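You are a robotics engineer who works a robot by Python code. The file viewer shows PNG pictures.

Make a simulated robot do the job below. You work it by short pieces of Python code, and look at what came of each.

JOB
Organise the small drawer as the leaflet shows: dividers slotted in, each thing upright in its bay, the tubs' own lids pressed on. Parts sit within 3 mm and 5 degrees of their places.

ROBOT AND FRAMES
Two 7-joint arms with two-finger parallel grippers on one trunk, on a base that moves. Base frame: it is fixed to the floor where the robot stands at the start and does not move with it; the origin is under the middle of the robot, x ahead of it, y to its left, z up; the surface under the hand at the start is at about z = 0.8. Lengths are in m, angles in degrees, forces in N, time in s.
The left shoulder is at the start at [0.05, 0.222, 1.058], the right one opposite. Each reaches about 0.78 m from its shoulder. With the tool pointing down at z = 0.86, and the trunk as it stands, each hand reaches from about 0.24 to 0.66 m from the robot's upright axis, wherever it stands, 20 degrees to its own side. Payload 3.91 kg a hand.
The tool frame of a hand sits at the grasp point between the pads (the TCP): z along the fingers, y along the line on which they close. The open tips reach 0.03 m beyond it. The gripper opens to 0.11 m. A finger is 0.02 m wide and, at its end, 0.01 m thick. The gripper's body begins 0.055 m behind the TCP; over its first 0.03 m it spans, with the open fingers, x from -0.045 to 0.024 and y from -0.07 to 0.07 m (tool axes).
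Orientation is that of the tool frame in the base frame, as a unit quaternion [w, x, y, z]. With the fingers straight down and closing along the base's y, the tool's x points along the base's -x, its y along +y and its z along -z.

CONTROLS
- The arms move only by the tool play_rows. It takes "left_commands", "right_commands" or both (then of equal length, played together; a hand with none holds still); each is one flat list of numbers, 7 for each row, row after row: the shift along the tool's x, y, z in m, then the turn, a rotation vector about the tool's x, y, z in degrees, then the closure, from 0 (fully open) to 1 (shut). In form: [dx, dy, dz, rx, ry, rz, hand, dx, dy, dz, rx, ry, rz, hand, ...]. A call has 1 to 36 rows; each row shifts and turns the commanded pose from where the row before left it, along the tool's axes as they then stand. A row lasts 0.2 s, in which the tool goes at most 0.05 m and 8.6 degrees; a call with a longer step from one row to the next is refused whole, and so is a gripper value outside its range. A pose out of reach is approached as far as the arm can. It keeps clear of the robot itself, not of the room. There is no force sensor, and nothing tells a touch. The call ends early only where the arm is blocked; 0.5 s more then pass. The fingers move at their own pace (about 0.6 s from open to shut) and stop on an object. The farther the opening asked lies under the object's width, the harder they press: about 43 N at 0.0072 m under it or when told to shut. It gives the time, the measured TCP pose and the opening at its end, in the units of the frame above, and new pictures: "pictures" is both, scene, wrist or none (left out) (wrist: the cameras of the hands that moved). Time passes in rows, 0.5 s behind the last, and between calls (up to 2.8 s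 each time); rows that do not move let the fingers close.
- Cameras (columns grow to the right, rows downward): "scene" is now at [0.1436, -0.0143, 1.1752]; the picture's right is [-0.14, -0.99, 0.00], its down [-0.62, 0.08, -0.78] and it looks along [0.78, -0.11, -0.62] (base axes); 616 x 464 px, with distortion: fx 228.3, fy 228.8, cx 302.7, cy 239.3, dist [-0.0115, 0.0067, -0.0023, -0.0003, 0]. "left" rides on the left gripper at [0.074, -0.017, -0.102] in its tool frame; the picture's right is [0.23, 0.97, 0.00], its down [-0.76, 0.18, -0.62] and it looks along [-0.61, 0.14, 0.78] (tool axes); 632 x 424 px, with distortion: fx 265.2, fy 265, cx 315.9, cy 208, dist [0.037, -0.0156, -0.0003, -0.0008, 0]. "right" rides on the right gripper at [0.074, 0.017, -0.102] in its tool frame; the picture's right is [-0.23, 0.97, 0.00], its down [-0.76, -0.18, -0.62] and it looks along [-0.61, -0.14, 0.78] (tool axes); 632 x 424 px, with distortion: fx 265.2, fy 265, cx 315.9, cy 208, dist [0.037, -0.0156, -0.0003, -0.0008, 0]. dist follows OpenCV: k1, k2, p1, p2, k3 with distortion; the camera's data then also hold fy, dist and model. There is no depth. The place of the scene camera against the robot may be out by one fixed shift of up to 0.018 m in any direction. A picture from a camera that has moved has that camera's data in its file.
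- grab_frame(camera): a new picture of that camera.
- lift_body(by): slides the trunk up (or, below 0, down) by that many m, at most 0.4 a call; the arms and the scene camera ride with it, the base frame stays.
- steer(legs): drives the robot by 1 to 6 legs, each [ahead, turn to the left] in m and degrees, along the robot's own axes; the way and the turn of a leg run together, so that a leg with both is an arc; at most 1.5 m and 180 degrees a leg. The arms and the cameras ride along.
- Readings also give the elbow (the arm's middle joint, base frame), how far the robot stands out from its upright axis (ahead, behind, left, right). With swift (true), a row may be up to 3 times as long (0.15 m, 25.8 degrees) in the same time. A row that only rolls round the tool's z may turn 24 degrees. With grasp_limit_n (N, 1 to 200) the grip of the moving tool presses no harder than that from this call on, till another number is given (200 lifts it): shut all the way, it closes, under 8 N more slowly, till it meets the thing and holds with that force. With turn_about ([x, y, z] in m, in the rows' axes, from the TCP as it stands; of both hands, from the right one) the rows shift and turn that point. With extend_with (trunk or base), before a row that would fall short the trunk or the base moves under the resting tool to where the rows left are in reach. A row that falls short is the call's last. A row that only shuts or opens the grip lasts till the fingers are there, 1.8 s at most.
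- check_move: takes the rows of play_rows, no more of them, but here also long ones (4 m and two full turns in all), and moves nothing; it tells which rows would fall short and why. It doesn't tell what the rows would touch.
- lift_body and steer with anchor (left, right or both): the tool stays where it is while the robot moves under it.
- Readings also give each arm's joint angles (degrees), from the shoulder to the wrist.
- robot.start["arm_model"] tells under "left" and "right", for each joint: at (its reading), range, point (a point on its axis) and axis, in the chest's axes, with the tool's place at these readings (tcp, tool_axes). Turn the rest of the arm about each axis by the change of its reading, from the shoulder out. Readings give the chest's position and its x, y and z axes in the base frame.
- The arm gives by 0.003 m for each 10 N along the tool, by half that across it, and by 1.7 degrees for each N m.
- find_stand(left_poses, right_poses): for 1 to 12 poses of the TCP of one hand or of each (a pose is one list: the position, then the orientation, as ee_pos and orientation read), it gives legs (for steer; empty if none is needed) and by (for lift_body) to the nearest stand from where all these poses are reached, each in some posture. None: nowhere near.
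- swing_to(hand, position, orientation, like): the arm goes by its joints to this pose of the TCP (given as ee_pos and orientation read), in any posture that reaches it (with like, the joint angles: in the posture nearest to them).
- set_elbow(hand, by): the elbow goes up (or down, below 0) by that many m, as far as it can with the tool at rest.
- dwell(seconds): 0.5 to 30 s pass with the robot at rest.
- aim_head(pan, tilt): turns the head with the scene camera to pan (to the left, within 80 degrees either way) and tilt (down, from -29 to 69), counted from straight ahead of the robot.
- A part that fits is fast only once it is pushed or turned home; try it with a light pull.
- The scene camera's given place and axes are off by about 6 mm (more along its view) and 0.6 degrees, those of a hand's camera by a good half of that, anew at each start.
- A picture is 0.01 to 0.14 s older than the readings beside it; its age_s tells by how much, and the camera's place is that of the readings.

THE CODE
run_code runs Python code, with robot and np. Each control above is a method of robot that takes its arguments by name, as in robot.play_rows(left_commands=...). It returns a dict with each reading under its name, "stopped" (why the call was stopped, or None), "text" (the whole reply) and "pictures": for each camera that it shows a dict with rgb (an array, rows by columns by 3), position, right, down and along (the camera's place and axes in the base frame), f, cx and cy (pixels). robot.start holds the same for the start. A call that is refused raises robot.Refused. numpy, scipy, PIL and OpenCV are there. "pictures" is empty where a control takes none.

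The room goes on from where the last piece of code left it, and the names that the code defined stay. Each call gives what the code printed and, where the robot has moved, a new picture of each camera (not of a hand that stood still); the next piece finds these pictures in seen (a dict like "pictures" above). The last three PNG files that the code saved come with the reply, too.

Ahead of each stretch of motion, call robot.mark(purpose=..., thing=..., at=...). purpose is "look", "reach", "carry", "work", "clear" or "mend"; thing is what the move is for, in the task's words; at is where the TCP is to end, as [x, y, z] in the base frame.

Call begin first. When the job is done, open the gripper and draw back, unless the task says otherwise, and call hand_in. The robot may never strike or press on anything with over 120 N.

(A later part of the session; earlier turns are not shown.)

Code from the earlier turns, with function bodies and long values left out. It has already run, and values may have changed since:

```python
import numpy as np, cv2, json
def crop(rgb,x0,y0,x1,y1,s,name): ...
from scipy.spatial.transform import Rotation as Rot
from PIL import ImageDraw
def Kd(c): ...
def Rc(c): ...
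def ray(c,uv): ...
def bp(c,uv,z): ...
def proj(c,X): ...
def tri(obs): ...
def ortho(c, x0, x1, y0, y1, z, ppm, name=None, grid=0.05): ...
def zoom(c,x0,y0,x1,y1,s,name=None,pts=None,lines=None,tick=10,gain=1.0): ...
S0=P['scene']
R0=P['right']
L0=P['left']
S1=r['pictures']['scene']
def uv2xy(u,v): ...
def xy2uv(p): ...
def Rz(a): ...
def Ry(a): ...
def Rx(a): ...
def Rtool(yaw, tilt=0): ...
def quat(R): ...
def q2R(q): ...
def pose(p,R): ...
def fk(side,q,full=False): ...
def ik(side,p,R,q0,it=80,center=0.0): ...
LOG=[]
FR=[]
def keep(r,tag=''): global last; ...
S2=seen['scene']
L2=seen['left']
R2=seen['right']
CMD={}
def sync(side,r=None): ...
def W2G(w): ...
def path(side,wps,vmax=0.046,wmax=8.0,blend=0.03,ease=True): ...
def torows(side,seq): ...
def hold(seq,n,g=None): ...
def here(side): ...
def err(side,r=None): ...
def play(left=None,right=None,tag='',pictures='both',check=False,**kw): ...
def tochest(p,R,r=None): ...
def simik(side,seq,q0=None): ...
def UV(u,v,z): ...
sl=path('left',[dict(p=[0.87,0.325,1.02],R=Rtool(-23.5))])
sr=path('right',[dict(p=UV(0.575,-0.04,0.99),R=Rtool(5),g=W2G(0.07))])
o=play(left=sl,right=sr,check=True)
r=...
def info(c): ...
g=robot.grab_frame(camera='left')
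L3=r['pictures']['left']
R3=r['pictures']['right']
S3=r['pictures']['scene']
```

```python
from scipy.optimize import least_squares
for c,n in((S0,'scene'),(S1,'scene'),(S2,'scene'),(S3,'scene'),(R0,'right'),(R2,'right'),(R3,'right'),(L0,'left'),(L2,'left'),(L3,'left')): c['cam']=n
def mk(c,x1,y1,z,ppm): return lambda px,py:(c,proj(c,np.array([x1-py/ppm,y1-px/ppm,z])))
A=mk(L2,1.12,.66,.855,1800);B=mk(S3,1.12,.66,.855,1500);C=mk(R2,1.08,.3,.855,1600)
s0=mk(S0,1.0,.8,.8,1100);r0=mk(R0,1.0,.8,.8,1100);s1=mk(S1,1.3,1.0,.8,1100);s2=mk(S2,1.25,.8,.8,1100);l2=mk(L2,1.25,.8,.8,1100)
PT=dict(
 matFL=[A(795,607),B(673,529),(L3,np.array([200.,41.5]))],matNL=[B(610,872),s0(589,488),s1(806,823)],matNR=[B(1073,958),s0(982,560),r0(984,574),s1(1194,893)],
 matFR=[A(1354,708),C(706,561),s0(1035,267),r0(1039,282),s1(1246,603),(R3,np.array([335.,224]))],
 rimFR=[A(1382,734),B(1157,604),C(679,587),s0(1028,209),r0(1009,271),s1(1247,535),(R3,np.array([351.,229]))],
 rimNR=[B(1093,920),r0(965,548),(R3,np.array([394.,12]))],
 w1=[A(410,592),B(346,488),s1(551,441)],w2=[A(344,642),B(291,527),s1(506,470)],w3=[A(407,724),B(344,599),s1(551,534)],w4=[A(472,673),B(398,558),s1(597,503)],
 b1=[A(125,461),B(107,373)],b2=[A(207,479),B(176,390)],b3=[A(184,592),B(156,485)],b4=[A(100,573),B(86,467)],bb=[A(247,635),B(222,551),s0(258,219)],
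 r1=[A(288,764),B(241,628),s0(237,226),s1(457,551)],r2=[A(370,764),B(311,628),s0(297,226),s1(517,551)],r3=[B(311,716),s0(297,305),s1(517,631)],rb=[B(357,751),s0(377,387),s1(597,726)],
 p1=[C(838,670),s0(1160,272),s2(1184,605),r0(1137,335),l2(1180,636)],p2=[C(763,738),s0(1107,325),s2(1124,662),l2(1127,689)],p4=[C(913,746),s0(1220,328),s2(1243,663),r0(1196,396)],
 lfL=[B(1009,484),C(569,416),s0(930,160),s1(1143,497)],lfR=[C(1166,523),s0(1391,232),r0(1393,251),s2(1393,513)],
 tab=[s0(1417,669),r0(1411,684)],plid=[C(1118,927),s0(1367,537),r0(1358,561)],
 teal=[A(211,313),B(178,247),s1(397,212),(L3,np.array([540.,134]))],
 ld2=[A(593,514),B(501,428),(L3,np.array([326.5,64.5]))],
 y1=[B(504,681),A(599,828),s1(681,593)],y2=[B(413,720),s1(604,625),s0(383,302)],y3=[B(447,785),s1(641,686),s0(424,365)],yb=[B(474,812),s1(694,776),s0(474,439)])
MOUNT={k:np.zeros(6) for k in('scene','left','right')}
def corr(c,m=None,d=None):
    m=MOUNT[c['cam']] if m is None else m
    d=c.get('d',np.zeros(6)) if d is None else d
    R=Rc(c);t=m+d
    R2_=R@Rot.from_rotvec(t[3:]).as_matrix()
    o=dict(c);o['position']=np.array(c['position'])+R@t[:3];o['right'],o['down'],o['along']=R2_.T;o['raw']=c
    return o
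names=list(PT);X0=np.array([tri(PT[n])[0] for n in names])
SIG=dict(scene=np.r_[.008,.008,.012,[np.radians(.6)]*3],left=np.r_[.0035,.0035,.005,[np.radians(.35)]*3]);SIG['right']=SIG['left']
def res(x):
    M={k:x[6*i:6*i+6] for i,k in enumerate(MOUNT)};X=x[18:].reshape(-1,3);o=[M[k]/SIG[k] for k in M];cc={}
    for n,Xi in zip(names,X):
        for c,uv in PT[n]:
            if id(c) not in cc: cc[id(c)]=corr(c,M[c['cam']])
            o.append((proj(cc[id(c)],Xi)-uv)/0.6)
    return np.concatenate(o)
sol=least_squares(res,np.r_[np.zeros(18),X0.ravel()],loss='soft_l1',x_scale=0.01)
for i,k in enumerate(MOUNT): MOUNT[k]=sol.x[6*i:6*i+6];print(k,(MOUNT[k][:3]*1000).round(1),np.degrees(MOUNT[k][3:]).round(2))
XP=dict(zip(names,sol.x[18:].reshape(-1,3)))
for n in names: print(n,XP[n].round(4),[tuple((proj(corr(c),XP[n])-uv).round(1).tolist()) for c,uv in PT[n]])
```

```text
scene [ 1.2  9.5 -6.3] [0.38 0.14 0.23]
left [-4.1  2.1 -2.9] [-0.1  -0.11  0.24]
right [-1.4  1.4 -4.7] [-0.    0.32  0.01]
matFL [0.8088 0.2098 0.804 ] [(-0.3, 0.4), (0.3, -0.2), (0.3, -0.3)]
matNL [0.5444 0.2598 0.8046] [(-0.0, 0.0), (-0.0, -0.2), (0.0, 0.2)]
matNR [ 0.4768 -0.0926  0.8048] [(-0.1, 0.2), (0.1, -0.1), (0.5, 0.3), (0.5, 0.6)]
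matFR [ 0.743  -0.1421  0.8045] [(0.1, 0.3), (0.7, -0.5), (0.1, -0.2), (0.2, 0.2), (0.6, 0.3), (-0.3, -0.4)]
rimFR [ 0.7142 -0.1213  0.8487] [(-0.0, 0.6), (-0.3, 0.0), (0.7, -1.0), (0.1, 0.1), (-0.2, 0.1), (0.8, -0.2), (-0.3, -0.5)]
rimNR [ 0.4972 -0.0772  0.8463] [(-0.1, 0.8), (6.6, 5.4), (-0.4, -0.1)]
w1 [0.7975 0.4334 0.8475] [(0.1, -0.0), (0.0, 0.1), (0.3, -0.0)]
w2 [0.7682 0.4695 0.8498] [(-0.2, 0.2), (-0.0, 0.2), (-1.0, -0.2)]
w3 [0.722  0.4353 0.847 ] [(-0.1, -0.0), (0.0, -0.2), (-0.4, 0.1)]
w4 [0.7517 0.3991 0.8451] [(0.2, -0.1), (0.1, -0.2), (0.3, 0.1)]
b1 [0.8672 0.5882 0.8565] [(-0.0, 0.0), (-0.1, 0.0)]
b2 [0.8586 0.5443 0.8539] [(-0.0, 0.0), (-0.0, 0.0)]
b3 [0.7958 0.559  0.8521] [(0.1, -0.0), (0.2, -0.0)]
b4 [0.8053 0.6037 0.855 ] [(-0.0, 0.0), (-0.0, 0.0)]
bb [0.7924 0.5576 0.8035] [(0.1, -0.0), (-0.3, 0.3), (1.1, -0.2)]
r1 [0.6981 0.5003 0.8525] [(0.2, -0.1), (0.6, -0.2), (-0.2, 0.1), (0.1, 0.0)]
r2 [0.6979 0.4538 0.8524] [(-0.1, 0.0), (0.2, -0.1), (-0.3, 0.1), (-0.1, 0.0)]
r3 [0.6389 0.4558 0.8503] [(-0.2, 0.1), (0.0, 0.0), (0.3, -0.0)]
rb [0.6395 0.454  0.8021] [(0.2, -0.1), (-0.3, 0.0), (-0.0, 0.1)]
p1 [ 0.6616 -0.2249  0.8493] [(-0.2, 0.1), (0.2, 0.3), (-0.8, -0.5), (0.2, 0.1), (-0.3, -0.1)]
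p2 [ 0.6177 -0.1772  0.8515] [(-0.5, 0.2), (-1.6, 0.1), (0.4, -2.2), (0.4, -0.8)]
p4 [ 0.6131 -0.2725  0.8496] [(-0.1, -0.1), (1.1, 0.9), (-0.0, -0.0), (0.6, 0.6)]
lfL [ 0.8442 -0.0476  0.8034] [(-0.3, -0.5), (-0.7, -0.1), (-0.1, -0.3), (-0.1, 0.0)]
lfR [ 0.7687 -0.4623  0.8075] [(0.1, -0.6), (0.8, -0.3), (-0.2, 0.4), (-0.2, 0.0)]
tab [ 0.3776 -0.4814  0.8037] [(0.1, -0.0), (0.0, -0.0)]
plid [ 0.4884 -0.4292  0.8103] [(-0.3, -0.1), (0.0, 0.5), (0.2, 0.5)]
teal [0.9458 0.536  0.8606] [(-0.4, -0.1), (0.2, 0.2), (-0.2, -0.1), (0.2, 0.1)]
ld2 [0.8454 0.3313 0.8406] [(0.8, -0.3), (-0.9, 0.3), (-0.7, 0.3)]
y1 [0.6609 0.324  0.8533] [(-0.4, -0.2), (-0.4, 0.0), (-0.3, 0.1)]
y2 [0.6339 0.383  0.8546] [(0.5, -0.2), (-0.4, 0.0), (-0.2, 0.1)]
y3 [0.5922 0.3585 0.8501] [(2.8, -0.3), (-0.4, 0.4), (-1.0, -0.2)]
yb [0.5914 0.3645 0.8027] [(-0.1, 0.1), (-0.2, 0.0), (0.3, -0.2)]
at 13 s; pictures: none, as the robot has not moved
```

```python
from scipy.ndimage import map_coordinates, gaussian_filter
def T2(x,y,yaw):
    R=Rz(yaw);t=np.array([x,y,0.]);return R,t
def cub_edges(lo,hi,which='tbv'):
    x0,y0,z0=lo;x1,y1,z1=hi;c=[(x0,y0),(x1,y0),(x1,y1),(x0,y1)];E=[]
    for i in range(4):
        a,b=c[i],c[(i+1)%4]
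        if 't' in which:E.append([a+(z1,),b+(z1,)])
        if 'b' in which:E.append([a+(z0,),b+(z0,)])
        if 'v' in which:E.append([a+(z0,),a+(z1,)])
    return E
def circ(r,z,n=24):
    a=np.linspace(0,2*np.pi,n+1);r=r*(1+0.5*(1/np.cos(np.pi/n)-1)*1.3);p=np.c_[r*np.cos(a),r*np.sin(a),np.full(n+1,z)];return list(np.stack([p[:-1],p[1:]],1))
G={'zt':0.803}
class Obj:
    def __init__(s,name,kind,**p): s.name=name;s.kind=kind;s.p=p;s.fixed=set();s.prior={};s.T=None
    def frame(s,p):
        if s.T is not None: return s.T(p)
        return T2(p['x'],p['y'],p.get('yaw',0))
    def geo(s,p=None,cam=None,zt=None):
        p=p or s.p;zt=G['zt'] if zt is None else zt;R,t=s.frame(p);So=[];z0=p.get('z0',zt)
        if s.kind=='box':
            lo=(-p['lx']/2,-p['ly']/2,z0);hi=(p['lx']/2,p['ly']/2,z0+p['h']);E=cub_edges(lo,hi);So=[(lo,hi)]
        elif s.kind=='mat':
            E=cub_edges((-p['lx']/2,-p['ly']/2,zt),(p['lx']/2,p['ly']/2,zt+0.001),'t')
        elif s.kind=='cyl':
            r=p['r'];E=circ(p.get('rt',r),z0+p['h'])+circ(r,z0)
            cl=R.T@(cam-t);d=np.hypot(cl[0],cl[1]);a0=np.arctan2(cl[1],cl[0]);da=np.arccos(min(1,r/max(d,1e-6)))
            for a in(a0+da,a0-da):E.append([(r*np.cos(a),r*np.sin(a),z0),(r*np.cos(a),r*np.sin(a),z0+p['h']-s.__dict__.get('neck',0))])
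            q=min(r,p.get('rt',r))-.0004
            So=[((-q*np.cos(b),-q*np.sin(b),z0),(q*np.cos(b),q*np.sin(b),z0+p['h'])) for b in np.radians([10,22,34,45,56,68,80])]
        elif s.kind=='div':
            L,th,h=p['L'],p['t'],p['h'];z1=p['zt'];E=cub_edges((-L/2,-th/2,z1-h),(L/2,th/2,z1),s.__dict__.get('which','tv'));So=[((-L/2,-th/2,z1-h),(L/2,th/2,z1))]
        elif s.kind=='drawer':
            b,a,w,zr,zf=p['b'],p['a'],p['w'],p['zr'],p['zf'];zb=zt+0.001
            E=cub_edges((-b,-a,zf),(b,a,zr),'tb')
            E+=[[(-b-w,-a-w,z),(b+w,-a-w,z)] for z in(zr,zb)]+[[(sx*(b+w),-a-w,z),(sx*(b+w),a+w,z)] for z in(zr,zb) for sx in(1,-1)]+[[(sx*(b+w),-a-w,zb),(sx*(b+w),-a-w,zr)] for sx in(1,-1)]
            lo=(-p['fw'],a+p['f0'],zb);hi=(p['fw'],a+p['f1'],p['fz']);E+=cub_edges(lo,hi,'tv')
            So=[(lo,hi),((-b-w,-a-w,zb),(-b,a+w,zr)),((b,-a-w,zb),(b+w,a+w,zr)),((-b,-a-w,zb),(b,-a,zr)),((-b,a,zb),(b,a+w,zr)),((-b,-a,zb),(b,a,zf))]
        return np.array(E,float)@R.T+t,[(R,t,np.array(lo),np.array(hi)) for lo,hi in So]
def occl(cam,X,solids,eps=0.0006):
    o=np.zeros(len(X),bool)
    for R,t,lo,hi in solids:
        c=R.T@(cam-t);D=(X-cam)@R;D=np.where(np.abs(D)<1e-9,1e-9,D);e=np.minimum(eps,(hi-lo)/4)
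        t0=(lo+e-c)/D;t1=(hi-e-c)/D;tn=np.minimum(t0,t1).max(1);tf=np.maximum(t0,t1).min(1)
        o|=(tn<tf)&(tn<1)&(tf>0)
    return o
def robot_solids(rd,m=0.003):
    So=[]
    for s in('left','right'):
        R=q2R(rd[s+'_orientation']);t=np.array(rd[s+'_ee_pos']);w=rd[s+'_width']/2
        for sg in(1,-1):
            for (z0,z1,th) in((-0.0,0.03,0.011),(-0.06,0.0,0.017)):
                ys=sorted([sg*(w-0.001),sg*(w+th+m)]);So.append((R,t,np.array([-0.01-m,ys[0],z0]),np.array([0.01+m,ys[1],z1+m])))
        So.append((R,t,np.array([-0.045,-0.075,-0.2]),np.array([0.026,0.075,-0.052])))
    return So
def bodymask(c,uv):
    if c['cam']=='left': return uv[:,1]>np.minimum(205+(uv[:,0]-100)*0.148,246)-0*uv[:,0]
    if c['cam']=='right': return uv[:,1]>np.interp(uv[:,0],[0,100,330,520,632],[285,275,238,215,215])
    return np.zeros(len(uv),bool)
def imgf(c):
    c=c.get('raw',c)
    if '_f' not in c: c['_f']=gaussian_filter((c['rgb']/255.).astype(np.float32),(0.5,0.5,0))
    return c['_f']
def measure(c,o,solids,rng=3.0,step=4.0,thr=0.018):
    cc=corr(c);E,_=o.geo(cam=cc['position']);idx=[];ss=[]
    U=proj(cc,E.reshape(-1,3)).reshape(-1,2,2);Lp=np.linalg.norm(U[:,1]-U[:,0],axis=1)
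    for i,L in enumerate(Lp):
        if o.kind=='cyl' and i<48: idx.append(i);ss.append(.5);continue
        if L<5 or L>3000: continue
        n=min(int((L-3)/step)+1,40)
        for s in (np.linspace(2.5/L,1-2.5/L,n) if n>1 else [.5]): idx.append(i);ss.append(s)
    if not idx:return None
    idx=np.array(idx);ss=np.array(ss);X=E[idx,0]+(E[idx,1]-E[idx,0])*ss[:,None]
    uv=proj(cc,X);tg=proj(cc,X+1e-3*(E[idx,1]-E[idx,0]))-uv;tg/=np.linalg.norm(tg,axis=1)[:,None]+1e-12;nr=np.c_[-tg[:,1],tg[:,0]]
    H,W=c['rgb'].shape[:2];Y=(X-cc['position'])@Rc(cc)
    ok=(uv[:,0]>4)&(uv[:,0]<W-5)&(uv[:,1]>4)&(uv[:,1]<H-5)&(Y[:,2]>0.03)&(np.hypot(Y[:,0],Y[:,1])<1.9*Y[:,2])&~bodymask(c,uv)&~occl(cc['position'],X,solids)
    if 'mask' in c: ok&=~c['mask'](uv)
    if ok.sum()==0:return None
    idx,ss,uv,tg,nr=idx[ok],ss[ok],uv[ok],tg[ok],nr[ok]
    off=np.arange(-rng-.5,rng+.51,.25);F=imgf(c);prof=0
    for dt in(-1.2,0,1.2):
        Pp=uv[:,None,:]+off[None,:,None]*nr[:,None,:]+dt*tg[:,None,:]
        prof=prof+np.stack([map_coordinates(F[...,k],[Pp[...,1],Pp[...,0]],order=1,mode='nearest') for k in range(3)],-1)/3
    gr=np.linalg.norm(prof[:,4:]-prof[:,:-4],axis=-1);o2=off[2:-2];gr=gaussian_filter(gr,(0,1.0),mode='nearest')
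    pk=np.zeros_like(gr,bool);pk[:,1:-1]=(gr[:,1:-1]>=gr[:,:-2])&(gr[:,1:-1]>gr[:,2:])
    sc=np.where(pk,gr*np.exp(-0.5*(o2/(0.7*rng))**2),0);k=np.clip(sc.argmax(1),1,len(o2)-2);ar=np.arange(len(k))
    g0,gm,gp=gr[ar,k],gr[ar,k-1],gr[ar,k+1];d=o2[k]+0.25*np.clip(0.5*(gm-gp)/np.minimum(gm-2*g0+gp,-1e-9),-1,1)
    ok=sc.max(1)>thr
    if ok.sum()==0:return None
    return dict(c=c,o=o,idx=idx[ok],s=ss[ok],m=(uv+nr*d[:,None])[ok],n=nr[ok],w=np.clip(g0[ok]/0.08,0.3,1))
def mres(M,p=None,cc=None,zt=None):
    cc=cc or corr(M['c']);E,_=M['o'].geo(p,cam=cc['position'],zt=zt);X=E[M['idx'],0]+(E[M['idx'],1]-E[M['idx'],0])*M['s'][:,None]
    return ((proj(cc,X)-M['m'])*M['n']).sum(1)
DS=np.r_[[0.0006]*3,[np.radians(0.06)]*3]
def fit(frames,objs,world=None,mounts=(),freez=False,perframe=True,rngs=(3,2.5,2,1.5),verbose=True,sig=0.6,extra=None):
    world=world if world is not None else objs
    var=[('m',k,i) for k in mounts for i in range(6)]+([('zt',0,0)] if freez else [])
    if perframe: var+=[('d',j,i) for j in range(len(frames)) for i in range(6)]
    var+=[('o',o.name,k) for o in objs for k in o.p if k not in o.fixed];ix={v:i for i,v in enumerate(var)};OD={o.name:o for o in objs}
    for c in frames: c.setdefault('d',np.zeros(6))
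    p0={o.name:dict(o.p) for o in objs}
    for rng in rngs:
        Ms=[]
        for j,c in enumerate(frames):
            cam=corr(c)['position'];wl=c.get('world',world)
            so=[s for o in wl for s in o.geo(cam=cam)[1]]+robot_solids(c['rd'])
            for o in objs:
                if 'world' in c and o not in wl: continue
                M=measure(c,o,so,rng)
                if M:M['j']=j;Ms.append(M)
        for it in range(3):
            H=np.zeros((len(var),len(var)));b=np.zeros(len(var));CC={}
            for j,c in enumerate(frames):
                CC[j]=[corr(c)]+([corr(c,d=c['d']+1e-5*np.eye(6)[i]) for i in range(6)] if (perframe or mounts) else [])
            for M in Ms:
                j=M['j'];o=M['o'];r0_=mres(M,cc=CC[j][0]);M['r']=r0_;cols=[];J=[]
                for i in range(len(CC[j])-1):
                    dj=(mres(M,cc=CC[j][i+1])-r0_)/1e-5
                    for v in(('m',M['c']['cam'],i),('d',j,i)):
                        if v in ix:cols.append(ix[v]);J.append(dj)
                if freez:cols.append(ix[('zt',0,0)]);J.append((mres(M,cc=CC[j][0],zt=G['zt']+1e-5)-r0_)/1e-5)
                for k in o.p:
                    if k in o.fixed:continue
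                    p=dict(o.p);p[k]+=1e-5;cols.append(ix[('o',o.name,k)]);J.append((mres(M,p,CC[j][0])-r0_)/1e-5)
                if not J: continue
                J=np.array(J).T;w=M['w']/(1+(r0_/(0.35*rng))**2)/sig**2*0.35
                H[np.ix_(cols,cols)]+=J.T@(J*w[:,None]);b[cols]+=J.T@(w*r0_)
            for v,i in ix.items():
                if v[0]=='m':s_=SIG[v[1]][v[2]];e=MOUNT[v[1]][v[2]]
                elif v[0]=='d':s_=DS[v[2]]*frames[v[1]].get('ds',1);e=frames[v[1]]['d'][v[2]]
                elif v[0]=='zt':s_=0.01;e=G['zt']-0.8
                else:
                    o=OD[v[1]];mu,s_=o.prior.get(v[2],(p0[v[1]][v[2]],5 if v[2] in('yaw','pitch','roll') else 0.005));e=o.p[v[2]]-mu
                H[i,i]+=1/s_**2;b[i]+=e/s_**2
            if extra: extra(H,b,ix)
            dx=-np.linalg.solve(H,b)
            for v,i in ix.items():
                if v[0]=='m':MOUNT[v[1]]=MOUNT[v[1]]+dx[i]*np.eye(6)[v[2]]
                elif v[0]=='d':frames[v[1]]['d']=frames[v[1]]['d']+dx[i]*np.eye(6)[v[2]]
                elif v[0]=='zt':G['zt']+=dx[i]
                else:OD[v[1]].p[v[2]]+=dx[i]
    sd=np.sqrt(np.diag(np.linalg.inv(H)))
    if verbose:
        for k in mounts:print(k,(MOUNT[k][:3]*1000).round(1),np.degrees(MOUNT[k][3:]).round(2),'sd',(sd[[ix[('m',k,i)] for i in range(3)]]*1000).round(1))
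        if freez:print('zt',round(G['zt'],4),sd[ix[('zt',0,0)]].round(4))
        for o in objs:
            rr=[M['r'] for M in Ms if M['o'] is o];rr=np.concatenate(rr) if rr else np.zeros(1)
            print(o.name,' '.join('%s=%.2f(%.2f)'%(k,o.p[k],sd[ix[('o',o.name,k)]]) if k in('yaw','pitch','roll') else '%s=%.1f(%.1f)'%(k,o.p[k]*1000,sd[ix[('o',o.name,k)]]*1000) for k in o.p if k not in o.fixed),'n',len(rr),'med',np.median(np.abs(rr)).round(2))
    return Ms
def show(c,objs,box=None,s=None,name='a.png',world=None,gain=1.0,tick=20):
    cc=corr(c);so=[q for o in (world or objs) for q in o.geo(cam=cc['position'])[1]];Pts=[]
    for o in objs:
        E,_=o.geo(cam=cc['position'])
        for e in E:
            n=max(2,int(np.linalg.norm(e[1]-e[0])/0.003));Pts.append(np.linspace(e[0],e[1],n))
    Pts=np.concatenate(Pts);Pts=Pts[~occl(cc['position'],Pts,so)];Pts=Pts[(Pts-cc['position'])@cc['along']>0.02];uv=proj(cc,Pts);H,W=c['rgb'].shape[:2]
    if box is None: box=(int(max(0,uv[:,0].min()-15)),int(max(0,uv[:,1].min()-15)),int(min(W,uv[:,0].max()+15)),int(min(H,uv[:,1].max()+15)))
    s=s or min(1400/(box[2]-box[0]),1000/(box[3]-box[1]),9)
    I=zoom(cc,*box,s,gain=gain,tick=tick);D=ImageDraw.Draw(I)
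    for u,v in uv:
        a,b=(u-box[0]+.5)*s,(v-box[1]+.5)*s;D.ellipse([a-1,b-1,a+1,b+1],fill=(0,255,255))
    if name:I.save(name)
    return I
def boxfrom(name,a,b,c_,h):
    a,b,c_=a[:2],b[:2],c_[:2];ex=b-a;ey=c_-b;ce=(a+c_)/2
    return Obj(name,'box',x=ce[0],y=ce[1],yaw=np.degrees(np.arctan2(ex[1],ex[0])),lx=np.linalg.norm(ex),ly=np.linalg.norm(ey),h=h)
def bo(f,pix,z): c,uv=f(*pix);return bp(corr(c),uv,z)
O={}
O['white']=boxfrom('white',XP['w2'],XP['w3'],XP['w4'],0.044)
O['brown']=boxfrom('brown',XP['b4'],XP['b1'],XP['b2'],0.051)
O['red']=boxfrom('red',XP['r3'],XP['r2'],XP['r1'],0.049)
O['pink']=boxfrom('pink',XP['p2'],XP['p1'],XP['p4'],0.047)
O['yellow']=boxfrom('yellow',XP['y1'],XP['y2'],bo(B,(447,785),.853),0.05)
O['orange']=boxfrom('orange',bo(C,(1140,707),.85),bo(C,(1236,722),.85),bo(C,(1221,796),.85),0.047)
O['green']=boxfrom('green',bo(B,(843,185),.853),bo(B,(900,132),.853),bo(B,(967,199),.853),0.05)
O['blue']=boxfrom('blue',bo(B,(170,113),.853),bo(B,(240,70),.853),bo(B,(277,133),.853),0.05)
m=(XP['matFL']+XP['matNR']+XP['matNL']+XP['matFR'])/4
O['mat']=Obj('mat','mat',x=m[0],y=m[1],yaw=-10.7,lx=0.27,ly=0.358)
def cy(n,P_,r,h): O[n]=Obj(n,'cyl',x=P_[0],y=P_[1],r=r,h=h)
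cy('teal',XP['teal'],0.0225,0.057);cy('plid',XP['plid'],0.025,0.009);cy('klid',bo(C,(973,605),.812),0.025,0.009);cy('glid',bo(C,(1121,620),.812),0.025,0.009)
cy('ptub',bo(B,(1248,889),.852),0.0225,0.049);cy('ktub',bo(B,(929,426),.852),0.0225,0.049);cy('gtub',bo(A,(157,740),.852),0.0225,0.049)
c0=XP['rimFR'][:2]+Rz(-10.7)[:2,:2]@np.array([-0.108,0.14])
O['drawer']=Obj('drawer','drawer',x=c0[0],y=c0[1],yaw=-10.7,b=0.096,a=0.128,w=0.012,zr=0.847,zf=0.81,fw=0.122,f0=0.012,f1=0.026,fz=0.868)
def dv(n,a,b,z,L=None):
    a=bo(B,a,z)[:2];b=bo(B,b,z)[:2];e=b-a;O[n]=Obj(n,'div',x=(a+b)[0]/2,y=(a+b)[1]/2,yaw=np.degrees(np.arctan2(e[1],e[0])),L=np.linalg.norm(e),t=0.005,h=0.034,zt=z);O[n].fixed={'h'}
dv('ld1',(498,430),(655,81),.842);dv('ld2',(382,378),(538,30),.842);dv('sd1',(576,420),(694,155),.842);dv('sd2',(460,367),(578,101),.842);dv('sd3',(344,315),(462,50),.842)
S0['rd']=LOG[0];R0['rd']=LOG[0];L0['rd']=LOG[0];S1['rd']=LOG[1];S2['rd']=L2['rd']=R2['rd']=LOG[3];S3['rd']=L3['rd']=R3['rd']=LOG[-1]
S3['mask']=lambda uv:uv[:,1]>280+(uv[:,0]-227)*0.45-6
S1['mask']=S3['mask']
for o in O.values():print(o.name,{k:round(float(v),4) for k,v in o.p.items()})
show(S3,list(O.values()),(90,80,616,340),2.8,'a.png');show(L2,list(O.values()),(0,0,632,260),2.4,'b.png');show(L3,list(O.values()),(200,40,580,260),4,'c.png')
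```

```text
white {'x': 0.76, 'y': 0.4343, 'yaw': -143.494, 'lx': 0.0575, 'ly': 0.0468, 'h': 0.044}
brown {'x': 0.8319, 'y': 0.574, 'yaw': -14.1237, 'lx': 0.0638, 'ly': 0.0447, 'h': 0.051}
red {'x': 0.6685, 'y': 0.4781, 'yaw': -2.0107, 'lx': 0.0591, 'ly': 0.0465, 'h': 0.049}
pink {'x': 0.6154, 'y': -0.2249, 'yaw': -47.4075, 'lx': 0.0648, 'ly': 0.068, 'h': 0.047}
yellow {'x': 0.6256, 'y': 0.3429, 'yaw': 114.57, 'lx': 0.0649, 'ly': 0.0484, 'h': 0.05}
orange {'x': 0.6104, 'y': -0.4424, 'yaw': -98.721, 'lx': 0.0617, 'ly': 0.0481, 'h': 0.047}
green {'x': 0.993, 'y': 0.0501, 'yaw': -47.0946, 'lx': 0.0532, 'ly': 0.0646, 'h': 0.05}
blue {'x': 1.0424, 'y': 0.5131, 'yaw': -58.2948, 'lx': 0.0559, 'ly': 0.0502, 'h': 0.05}
mat {'x': 0.6433, 'y': 0.0587, 'yaw': -10.7, 'lx': 0.27, 'ly': 0.358}
teal {'x': 0.9458, 'y': 0.536, 'r': 0.0225, 'h': 0.057}
plid {'x': 0.4884, 'y': -0.4292, 'r': 0.025, 'h': 0.009}
klid {'x': 0.711, 'y': -0.3274, 'r': 0.025, 'h': 0.009}
glid {'x': 0.7009, 'y': -0.4295, 'r': 0.025, 'h': 0.009}
ptub {'x': 0.5179, 'y': -0.1785, 'r': 0.0225, 'h': 0.049}
ktub {'x': 0.8339, 'y': 0.0346, 'r': 0.0225, 'h': 0.049}
gtub {'x': 0.7122, 'y': 0.5745, 'r': 0.0225, 'h': 0.049}
drawer {'x': 0.634, 'y': 0.0363, 'yaw': -10.7, 'b': 0.096, 'a': 0.128, 'w': 0.012, 'zr': 0.847, 'zf': 0.81, 'fw': 0.122, 'f0': 0.012, 'f1': 0.026, 'fz': 0.868}
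ld1 {'x': 0.9664, 'y': 0.2757, 'yaw': -24.2114, 'L': 0.2696, 't': 0.005, 'h': 0.034, 'zt': 0.842}
ld2 {'x': 1.0032, 'y': 0.3571, 'yaw': -24.0528, 'L': 0.2689, 't': 0.005, 'h': 0.034, 'zt': 0.842}
sd1 {'x': 0.9435, 'y': 0.2349, 'yaw': -24.0379, 'L': 0.2043, 't': 0.005, 'h': 0.034, 'zt': 0.842}
sd2 {'x': 0.9817, 'y': 0.3159, 'yaw': -23.8743, 'L': 0.2051, 't': 0.005, 'h': 0.034, 'zt': 0.842}
sd3 {'x': 1.0184, 'y': 0.397, 'yaw': -23.8705, 'L': 0.2046, 't': 0.005, 'h': 0.034, 'zt': 0.842}
at 13 s; pictures: a.png, b.png, c.png
```

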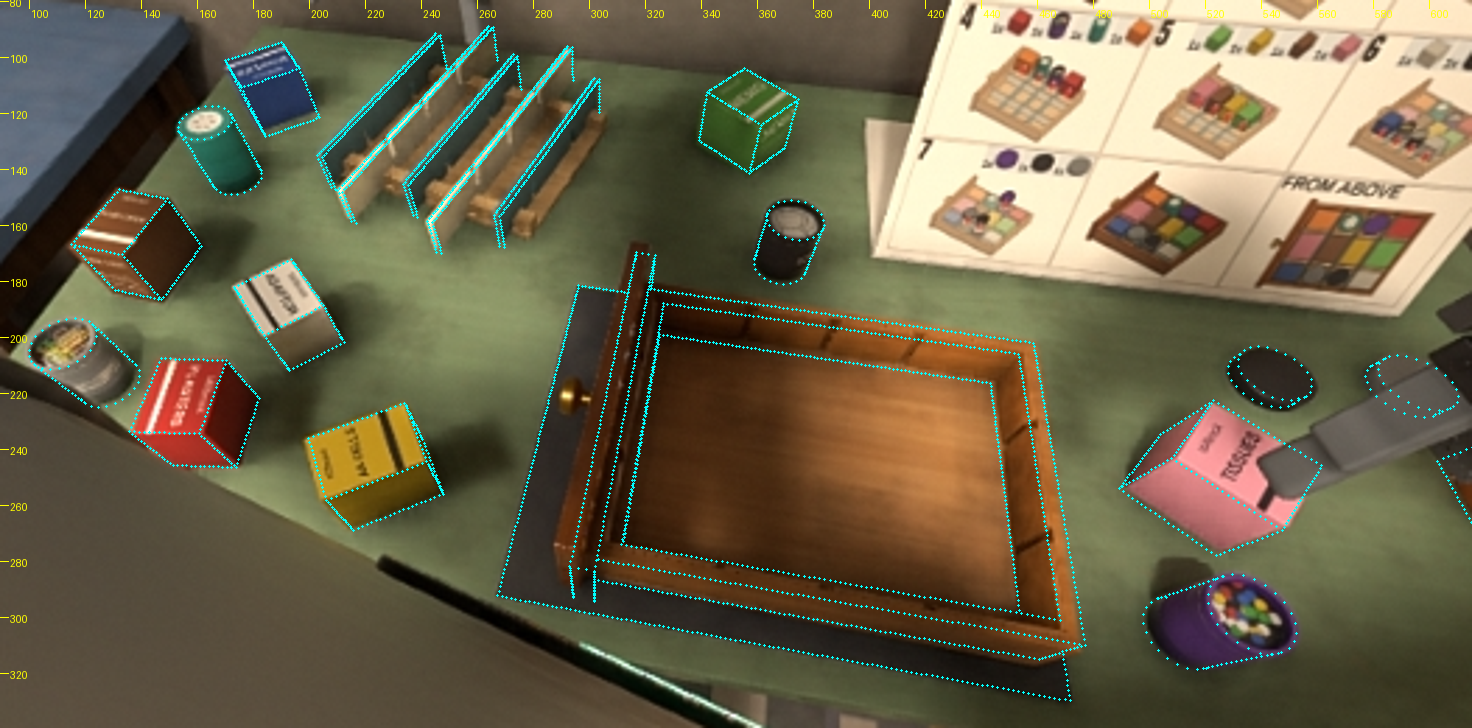

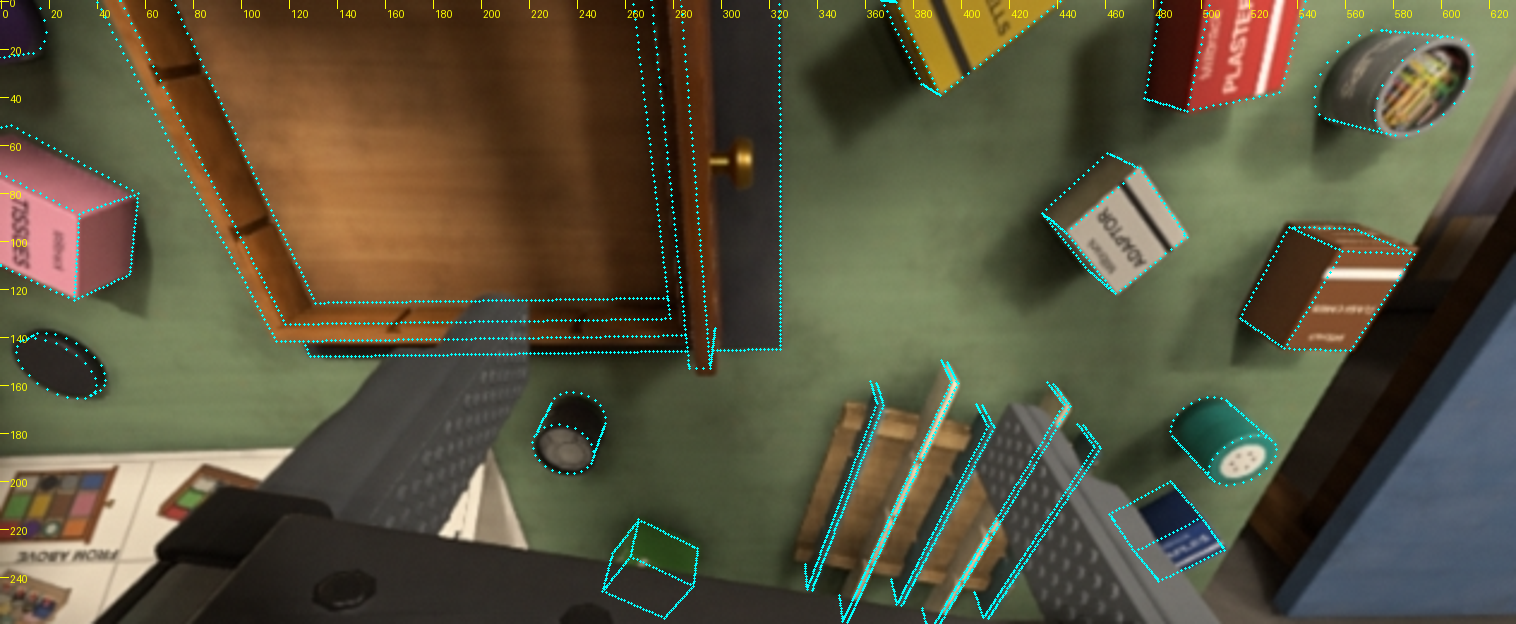

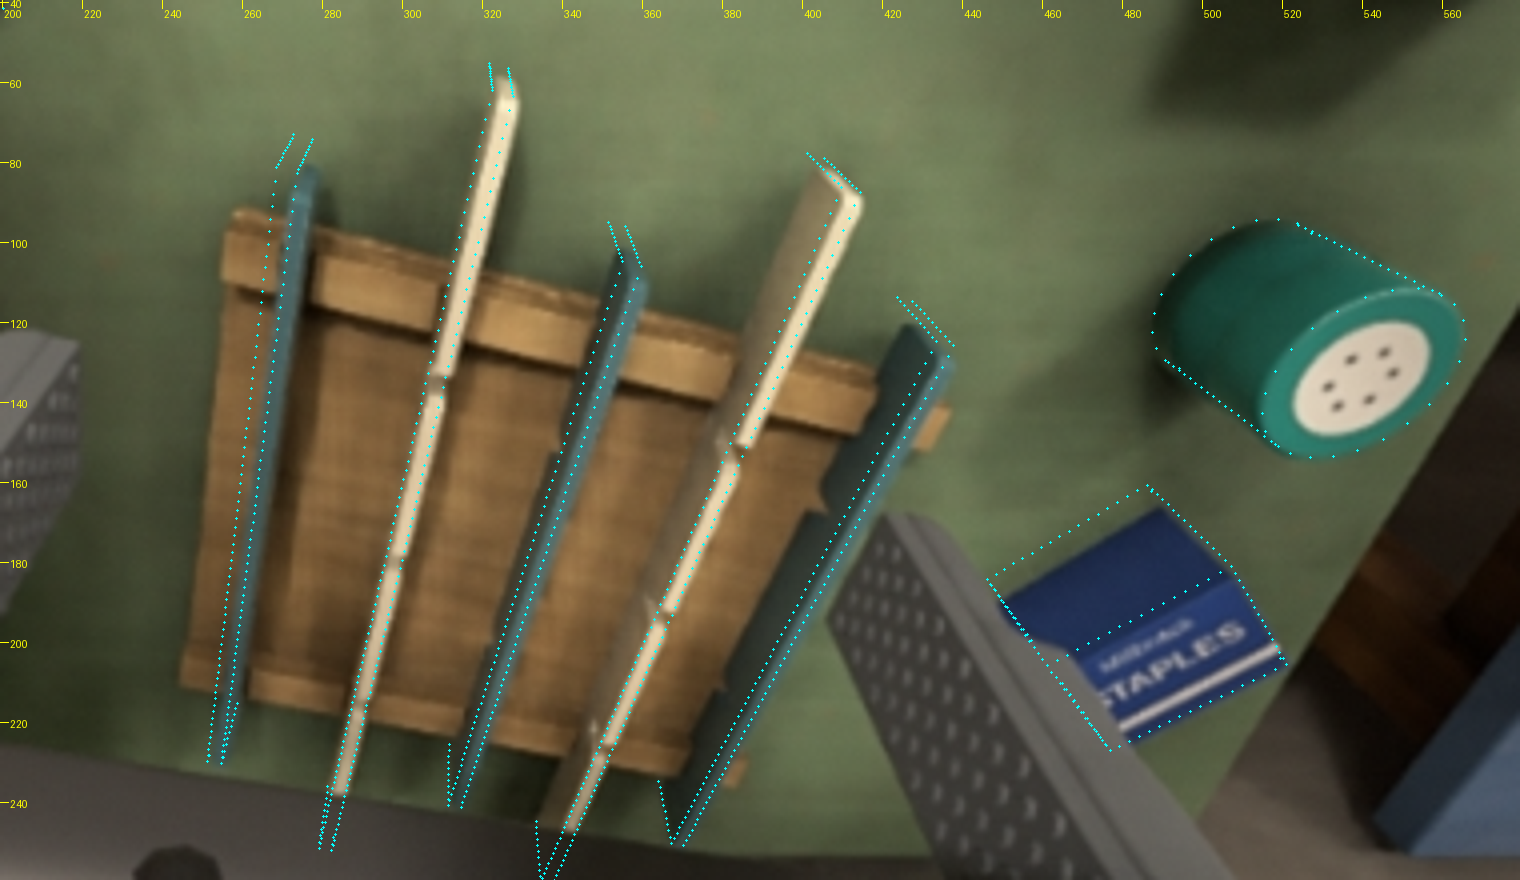

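```python
dv('ld1',(498,430),(655,81),.840);dv('ld2',(382,378),(538,30),.840);dv('sd1',(576,420),(694,155),.837);dv('sd2',(460,367),(578,101),.837);dv('sd3',(344,315),(462,50),.837)
for n in('ld1','ld2','sd1','sd2','sd3'):O[n].p['h']=0.03;O[n].prior['t']=(0.0045,0.001)
O['sd1'].p['y']+=0.0015
O['drawer'].p.update(fz=0.878,f0=0.014,f1=0.027,b=0.097);O['blue'].p.update(ly=0.046,x=1.044,y=0.514)
for n in('ptub','ktub','gtub'):O[n].p['rt']=0.0215;O[n].neck=0.008
CAL=[S0,S1,S3,R0,R2,R3,L0,L2,L3]
import time;t0=time.time()
Ms=fit(CAL,list(O.values()),mounts=('scene','left','right'),freez=True,rngs=(3,2.5,2,1.5,1.5));print(time.time()-t0)
for c in CAL:print(c['cam'],(c['d'][:3]*1000).round(1),np.degrees(c['d'][3:]).round(2))
show(S3,list(O.values()),(90,80,616,340),2.8,'a.png');show(R3,list(O.values()),(0,0,632,260),2.4,'b.png');show(L3,list(O.values()),(200,40,580,260),4,'c.png')
```

```text
scene [ 2.1 10.4 -4.6] [0.42 0.07 0.27] sd [1.1 1.1 1.3]
left [-4.1  1.4 -1.8] [-0.03 -0.11  0.28] sd [1.1 1.3 1.3]
right [ 0.4  0.6 -1. ] [ 0.13  0.21 -0.14] sd [1.  1.2 1.4]
zt 0.8021 0.0013
white x=759.4(1.2) y=433.9(1.1) yaw=-143.47(0.59) lx=59.6(0.8) ly=47.8(0.4) h=44.5(0.9) n 127 med 0.13
brown x=829.7(1.2) y=572.1(1.2) yaw=-13.21(0.40) lx=67.8(0.4) ly=47.5(0.5) h=52.7(0.4) n 237 med 0.17
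red x=668.2(1.1) y=476.3(1.1) yaw=1.65(0.63) lx=59.3(0.7) ly=46.9(0.5) h=49.1(0.5) n 166 med 0.1
pink x=616.4(0.8) y=-226.6(0.8) yaw=-45.95(0.26) lx=60.2(0.3) ly=67.8(0.3) h=45.8(0.3) n 408 med 0.16
yellow x=625.5(1.0) y=343.7(1.0) yaw=114.22(0.62) lx=66.9(0.6) ly=48.1(0.6) h=50.5(0.6) n 141 med 0.17
orange x=610.8(0.9) y=-443.3(1.0) yaw=-99.40(0.66) lx=59.5(0.7) ly=47.7(0.5) h=43.1(0.6) n 153 med 0.15
green x=990.4(1.5) y=50.3(1.0) yaw=-46.04(1.19) lx=57.1(1.5) ly=69.7(1.2) h=48.3(0.8) n 121 med 0.2
blue x=1050.2(1.5) y=517.3(1.4) yaw=-56.90(0.83) lx=59.0(1.2) ly=47.2(1.0) h=44.2(0.7) n 104 med 0.14
mat x=642.8(0.8) y=58.7(0.8) yaw=-10.67(0.09) lx=270.4(0.5) ly=359.9(0.5) n 465 med 0.19
teal x=945.8(1.3) y=536.1(1.2) r=22.9(0.2) h=55.5(0.6) n 176 med 0.27
plid x=488.9(0.9) y=-427.4(1.0) r=26.6(0.2) h=9.4(0.6) n 128 med 0.2
klid x=708.4(0.9) y=-327.3(0.9) r=26.7(0.2) h=8.5(0.5) n 219 med 0.19
glid x=700.1(1.1) y=-427.4(1.3) r=26.5(0.4) h=9.4(1.0) n 102 med 0.21
ptub x=518.9(0.8) y=-179.9(0.8) r=23.1(0.2) h=47.6(0.4) rt=20.1(0.1) n 266 med 0.27
ktub x=836.7(0.9) y=34.3(0.9) r=22.5(0.3) h=47.9(0.4) rt=21.9(0.2) n 233 med 0.27
gtub x=714.7(1.2) y=577.2(1.3) r=22.8(0.3) h=45.4(0.6) rt=21.6(0.3) n 155 med 0.28
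drawer x=635.7(0.8) y=40.0(0.8) yaw=-12.02(0.08) b=99.4(0.2) a=131.6(0.2) w=10.6(0.1) zr=847.2(1.3) zf=811.4(1.3) fw=119.3(0.3) f0=11.5(0.3) f1=25.2(0.4) fz=876.5(1.3) n 1867 med 0.18
ld1 x=968.0(1.2) y=275.9(1.0) yaw=-24.70(0.15) L=269.3(1.6) t=5.3(0.3) zt=839.6(1.4) n 217 med 0.16
ld2 x=1004.4(1.7) y=357.1(1.2) yaw=-24.73(0.18) L=268.2(3.1) t=5.2(0.3) zt=840.3(1.5) n 165 med 0.16
sd1 x=949.6(1.2) y=235.7(1.0) yaw=-24.66(0.18) L=204.8(1.5) t=5.3(0.3) zt=836.1(1.4) n 205 med 0.34
sd2 x=987.4(1.6) y=316.7(1.1) yaw=-24.59(0.20) L=205.6(2.5) t=5.1(0.3) zt=838.2(1.5) n 159 med 0.11
sd3 x=1025.0(1.7) y=398.4(1.3) yaw=-24.58(0.25) L=205.4(2.8) t=4.6(0.4) zt=837.1(1.5) n 138 med 0.26
27.936906814575195
scene [-0.   0.1 -0.1] [-0.03  0.    0.01]
scene [ 0.1  0.3 -0.3] [ 0.02 -0.01  0.03]
scene [-0.1 -0.4  0.4] [ 0.01  0.01 -0.03]
right [0.2 0.8 0.2] [-0.04 -0.01 -0.  ]
right [-0.2 -0.4 -0.5] [ 0.05  0.03 -0.04]
right [-0.  -0.4  0.3] [-0.   -0.01  0.04]
left [ 0.1 -0.1 -0. ] [0.   0.01 0.03]
left [-0.1  0.4 -0.1] [-0.02 -0.05 -0.01]
left [-0.1 -0.3  0.1] [ 0.01  0.03 -0.01]
at 13 s; pictures: a.png, b.png, c.png
```

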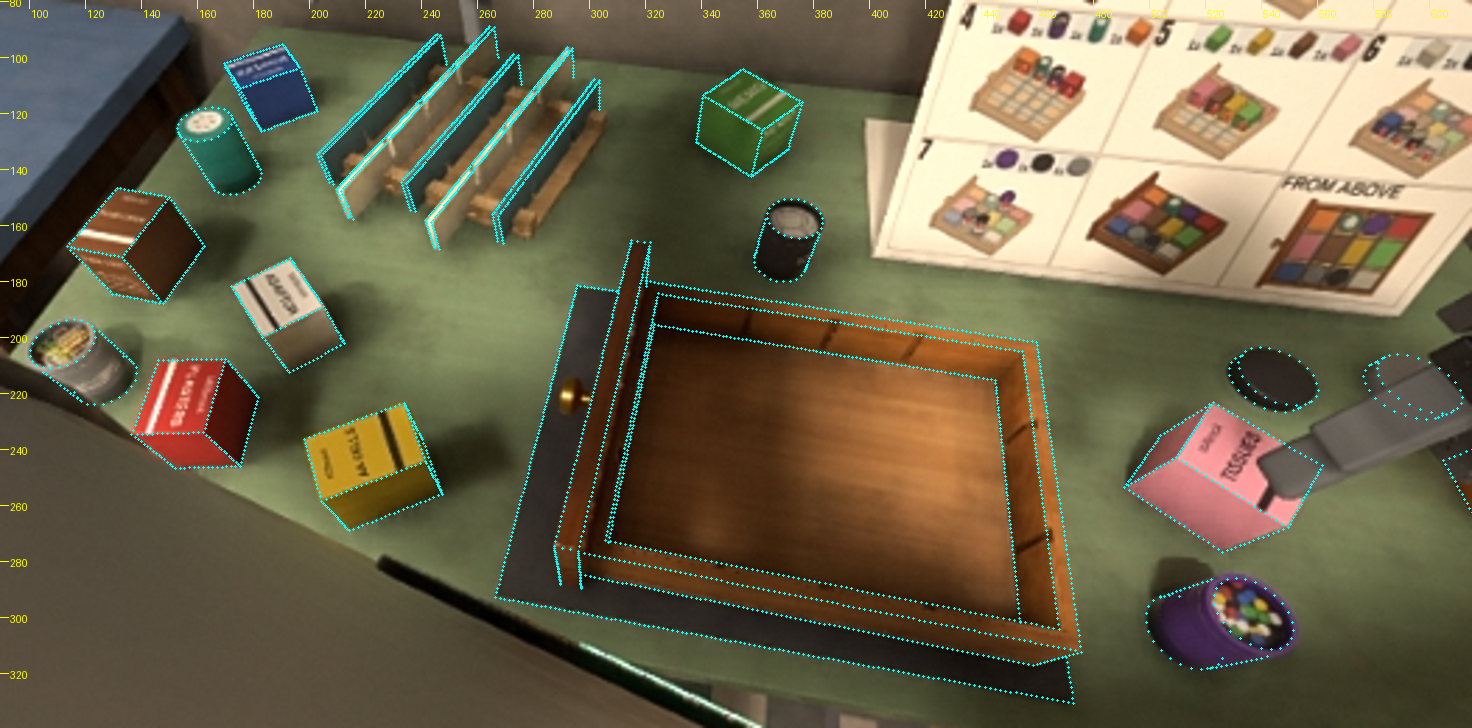

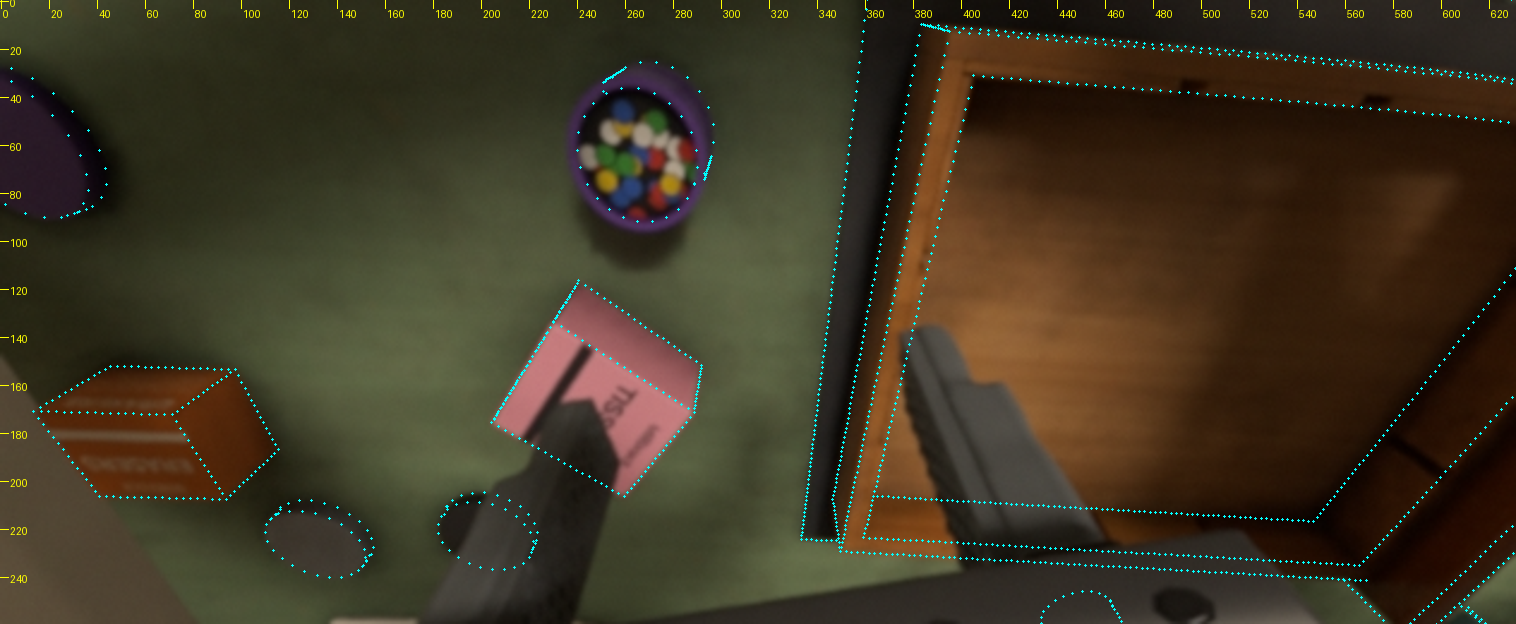

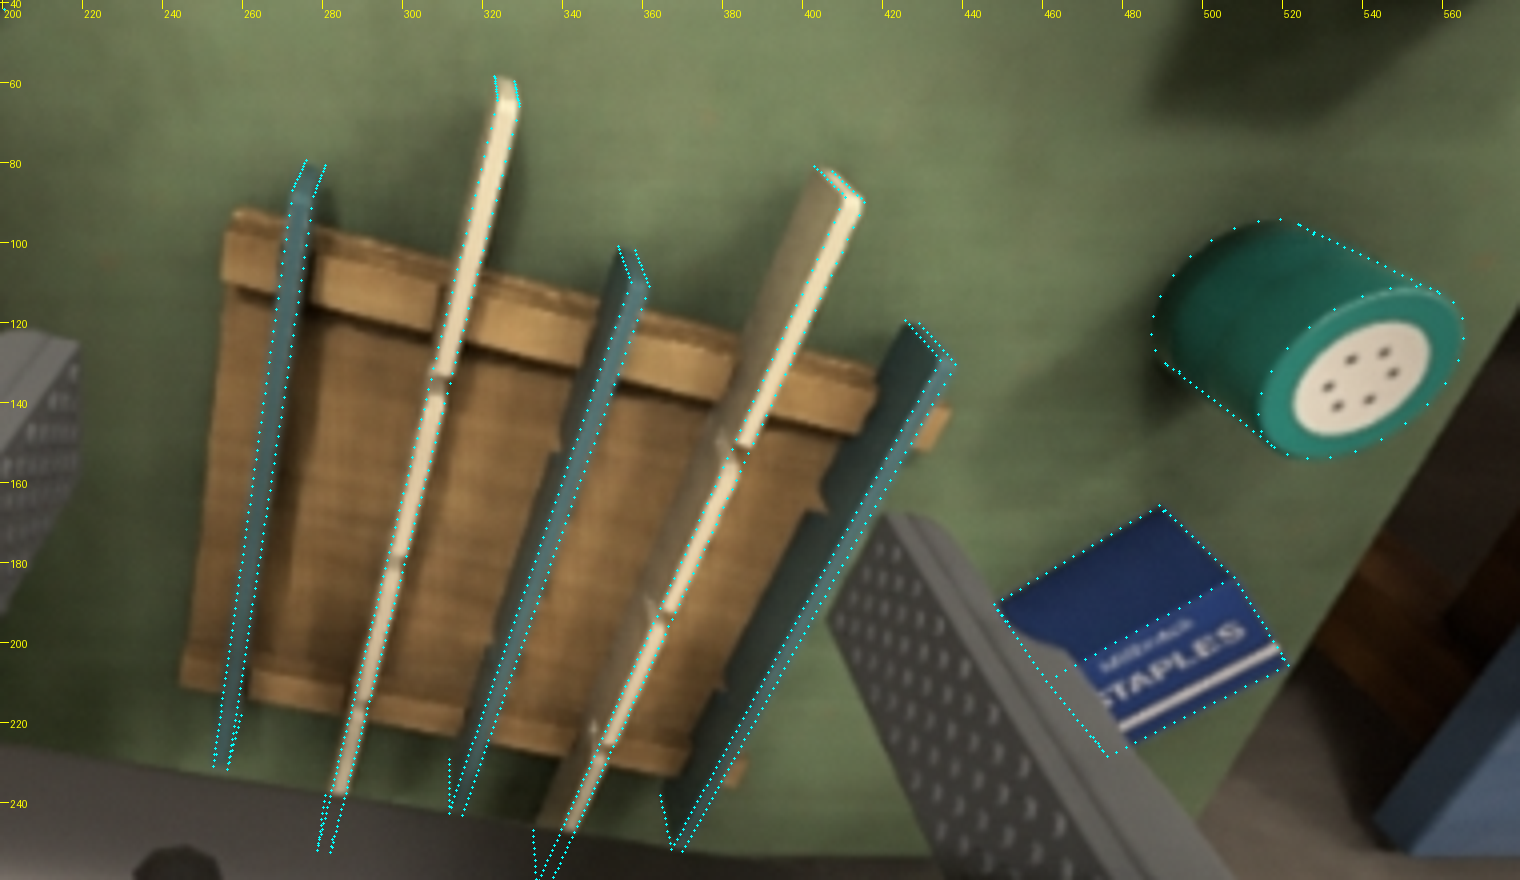

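```python
def camnom(side):
    sg=-1 if side=='left' else 1
    fs=[f for f in FR if f['cam']==side]
    Rs=Rot.from_matrix([q2R(f['rd'][side+'_orientation']).T@Rc(f) for f in fs]).mean().as_matrix()
    ps=np.mean([q2R(f['rd'][side+'_orientation']).T@(f['position']-np.array(f['rd'][side+'_ee_pos'])) for f in fs]+[[0.074,sg*0.017,-0.102]]*4,0)
    return ps,Rs
def est(side,r=None):
    r=r or last;p=np.array(r[side+'_ee_pos']);R=q2R(r[side+'_orientation'])
    c=r.get('pictures',{}).get(side)
    if c is not None:
        ps,Rs=camnom(side);R=Rot.from_matrix([R,Rc(c)@Rs.T]).mean().as_matrix();p=(p+c['position']-R@ps)/2
    return p,R
def eerr(side,r=None):
    p,R=est(side,r);c=CMD[side];return (p-c['p']),Rot.from_matrix(R@c['R'].T).as_rotvec()
def adopt(side,k=1.0,kr=None):
    e,w=eerr(side);kr=k if kr is None else kr;CMD[side]['p']=CMD[side]['p']+k*e;CMD[side]['R']=Rot.from_rotvec(kr*w).as_matrix()@CMD[side]['R']
def perr(side):
    e,w=eerr(side);print('  fused err',side,(e*1000).round(1),np.degrees(w).round(2))
def fr(side): return [f for f in FR if f['cam']==side][-1]
perr('left');perr('right');adopt('left',1,0.5);adopt('right',1,0.5)
d=O['ld1'].p
robot.mark(purpose="reach",thing="long divider",at=[d['x'],d['y'],0.85])
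r=play(left=path('left',[dict(p=[d['x'],d['y'],0.895],R=Rtool(d['yaw']),g=W2G(0.028))]),tag='ld1 hover');perr('left')
L4=fr('left')
show(L4,[O[n] for n in('ld1','ld2','sd1','sd2','sd3')],(150,0,500,260),4,'a.png')
```

```text
fused err left [-2.6 -3.1 -2.9] [ 0.11 -0.03 -0.02]
  fused err right [-2.2  0.5  0.2] [-0.05 -0.13  0.04]
ld1 hover rows 5 t 14.0 stopped None {"left joints allow a turn about the tool's z of": [10.0, -330.0]} chest [0.3301, 0.2145, 1.1353]
   left [0.9721, 0.2758, 0.8979] err [ 4.1 -0.1  2.9] [ 0.14  0.09 -0.01] w 0.0281 q [86.1, 42.8, -93.1, 63.6, -90.1, 83.7, -158.9]
  fused err left [3.5 0.1 2.2] [0.2  0.08 0.01]
at 14 s; pictures: scene, left, a.png
```

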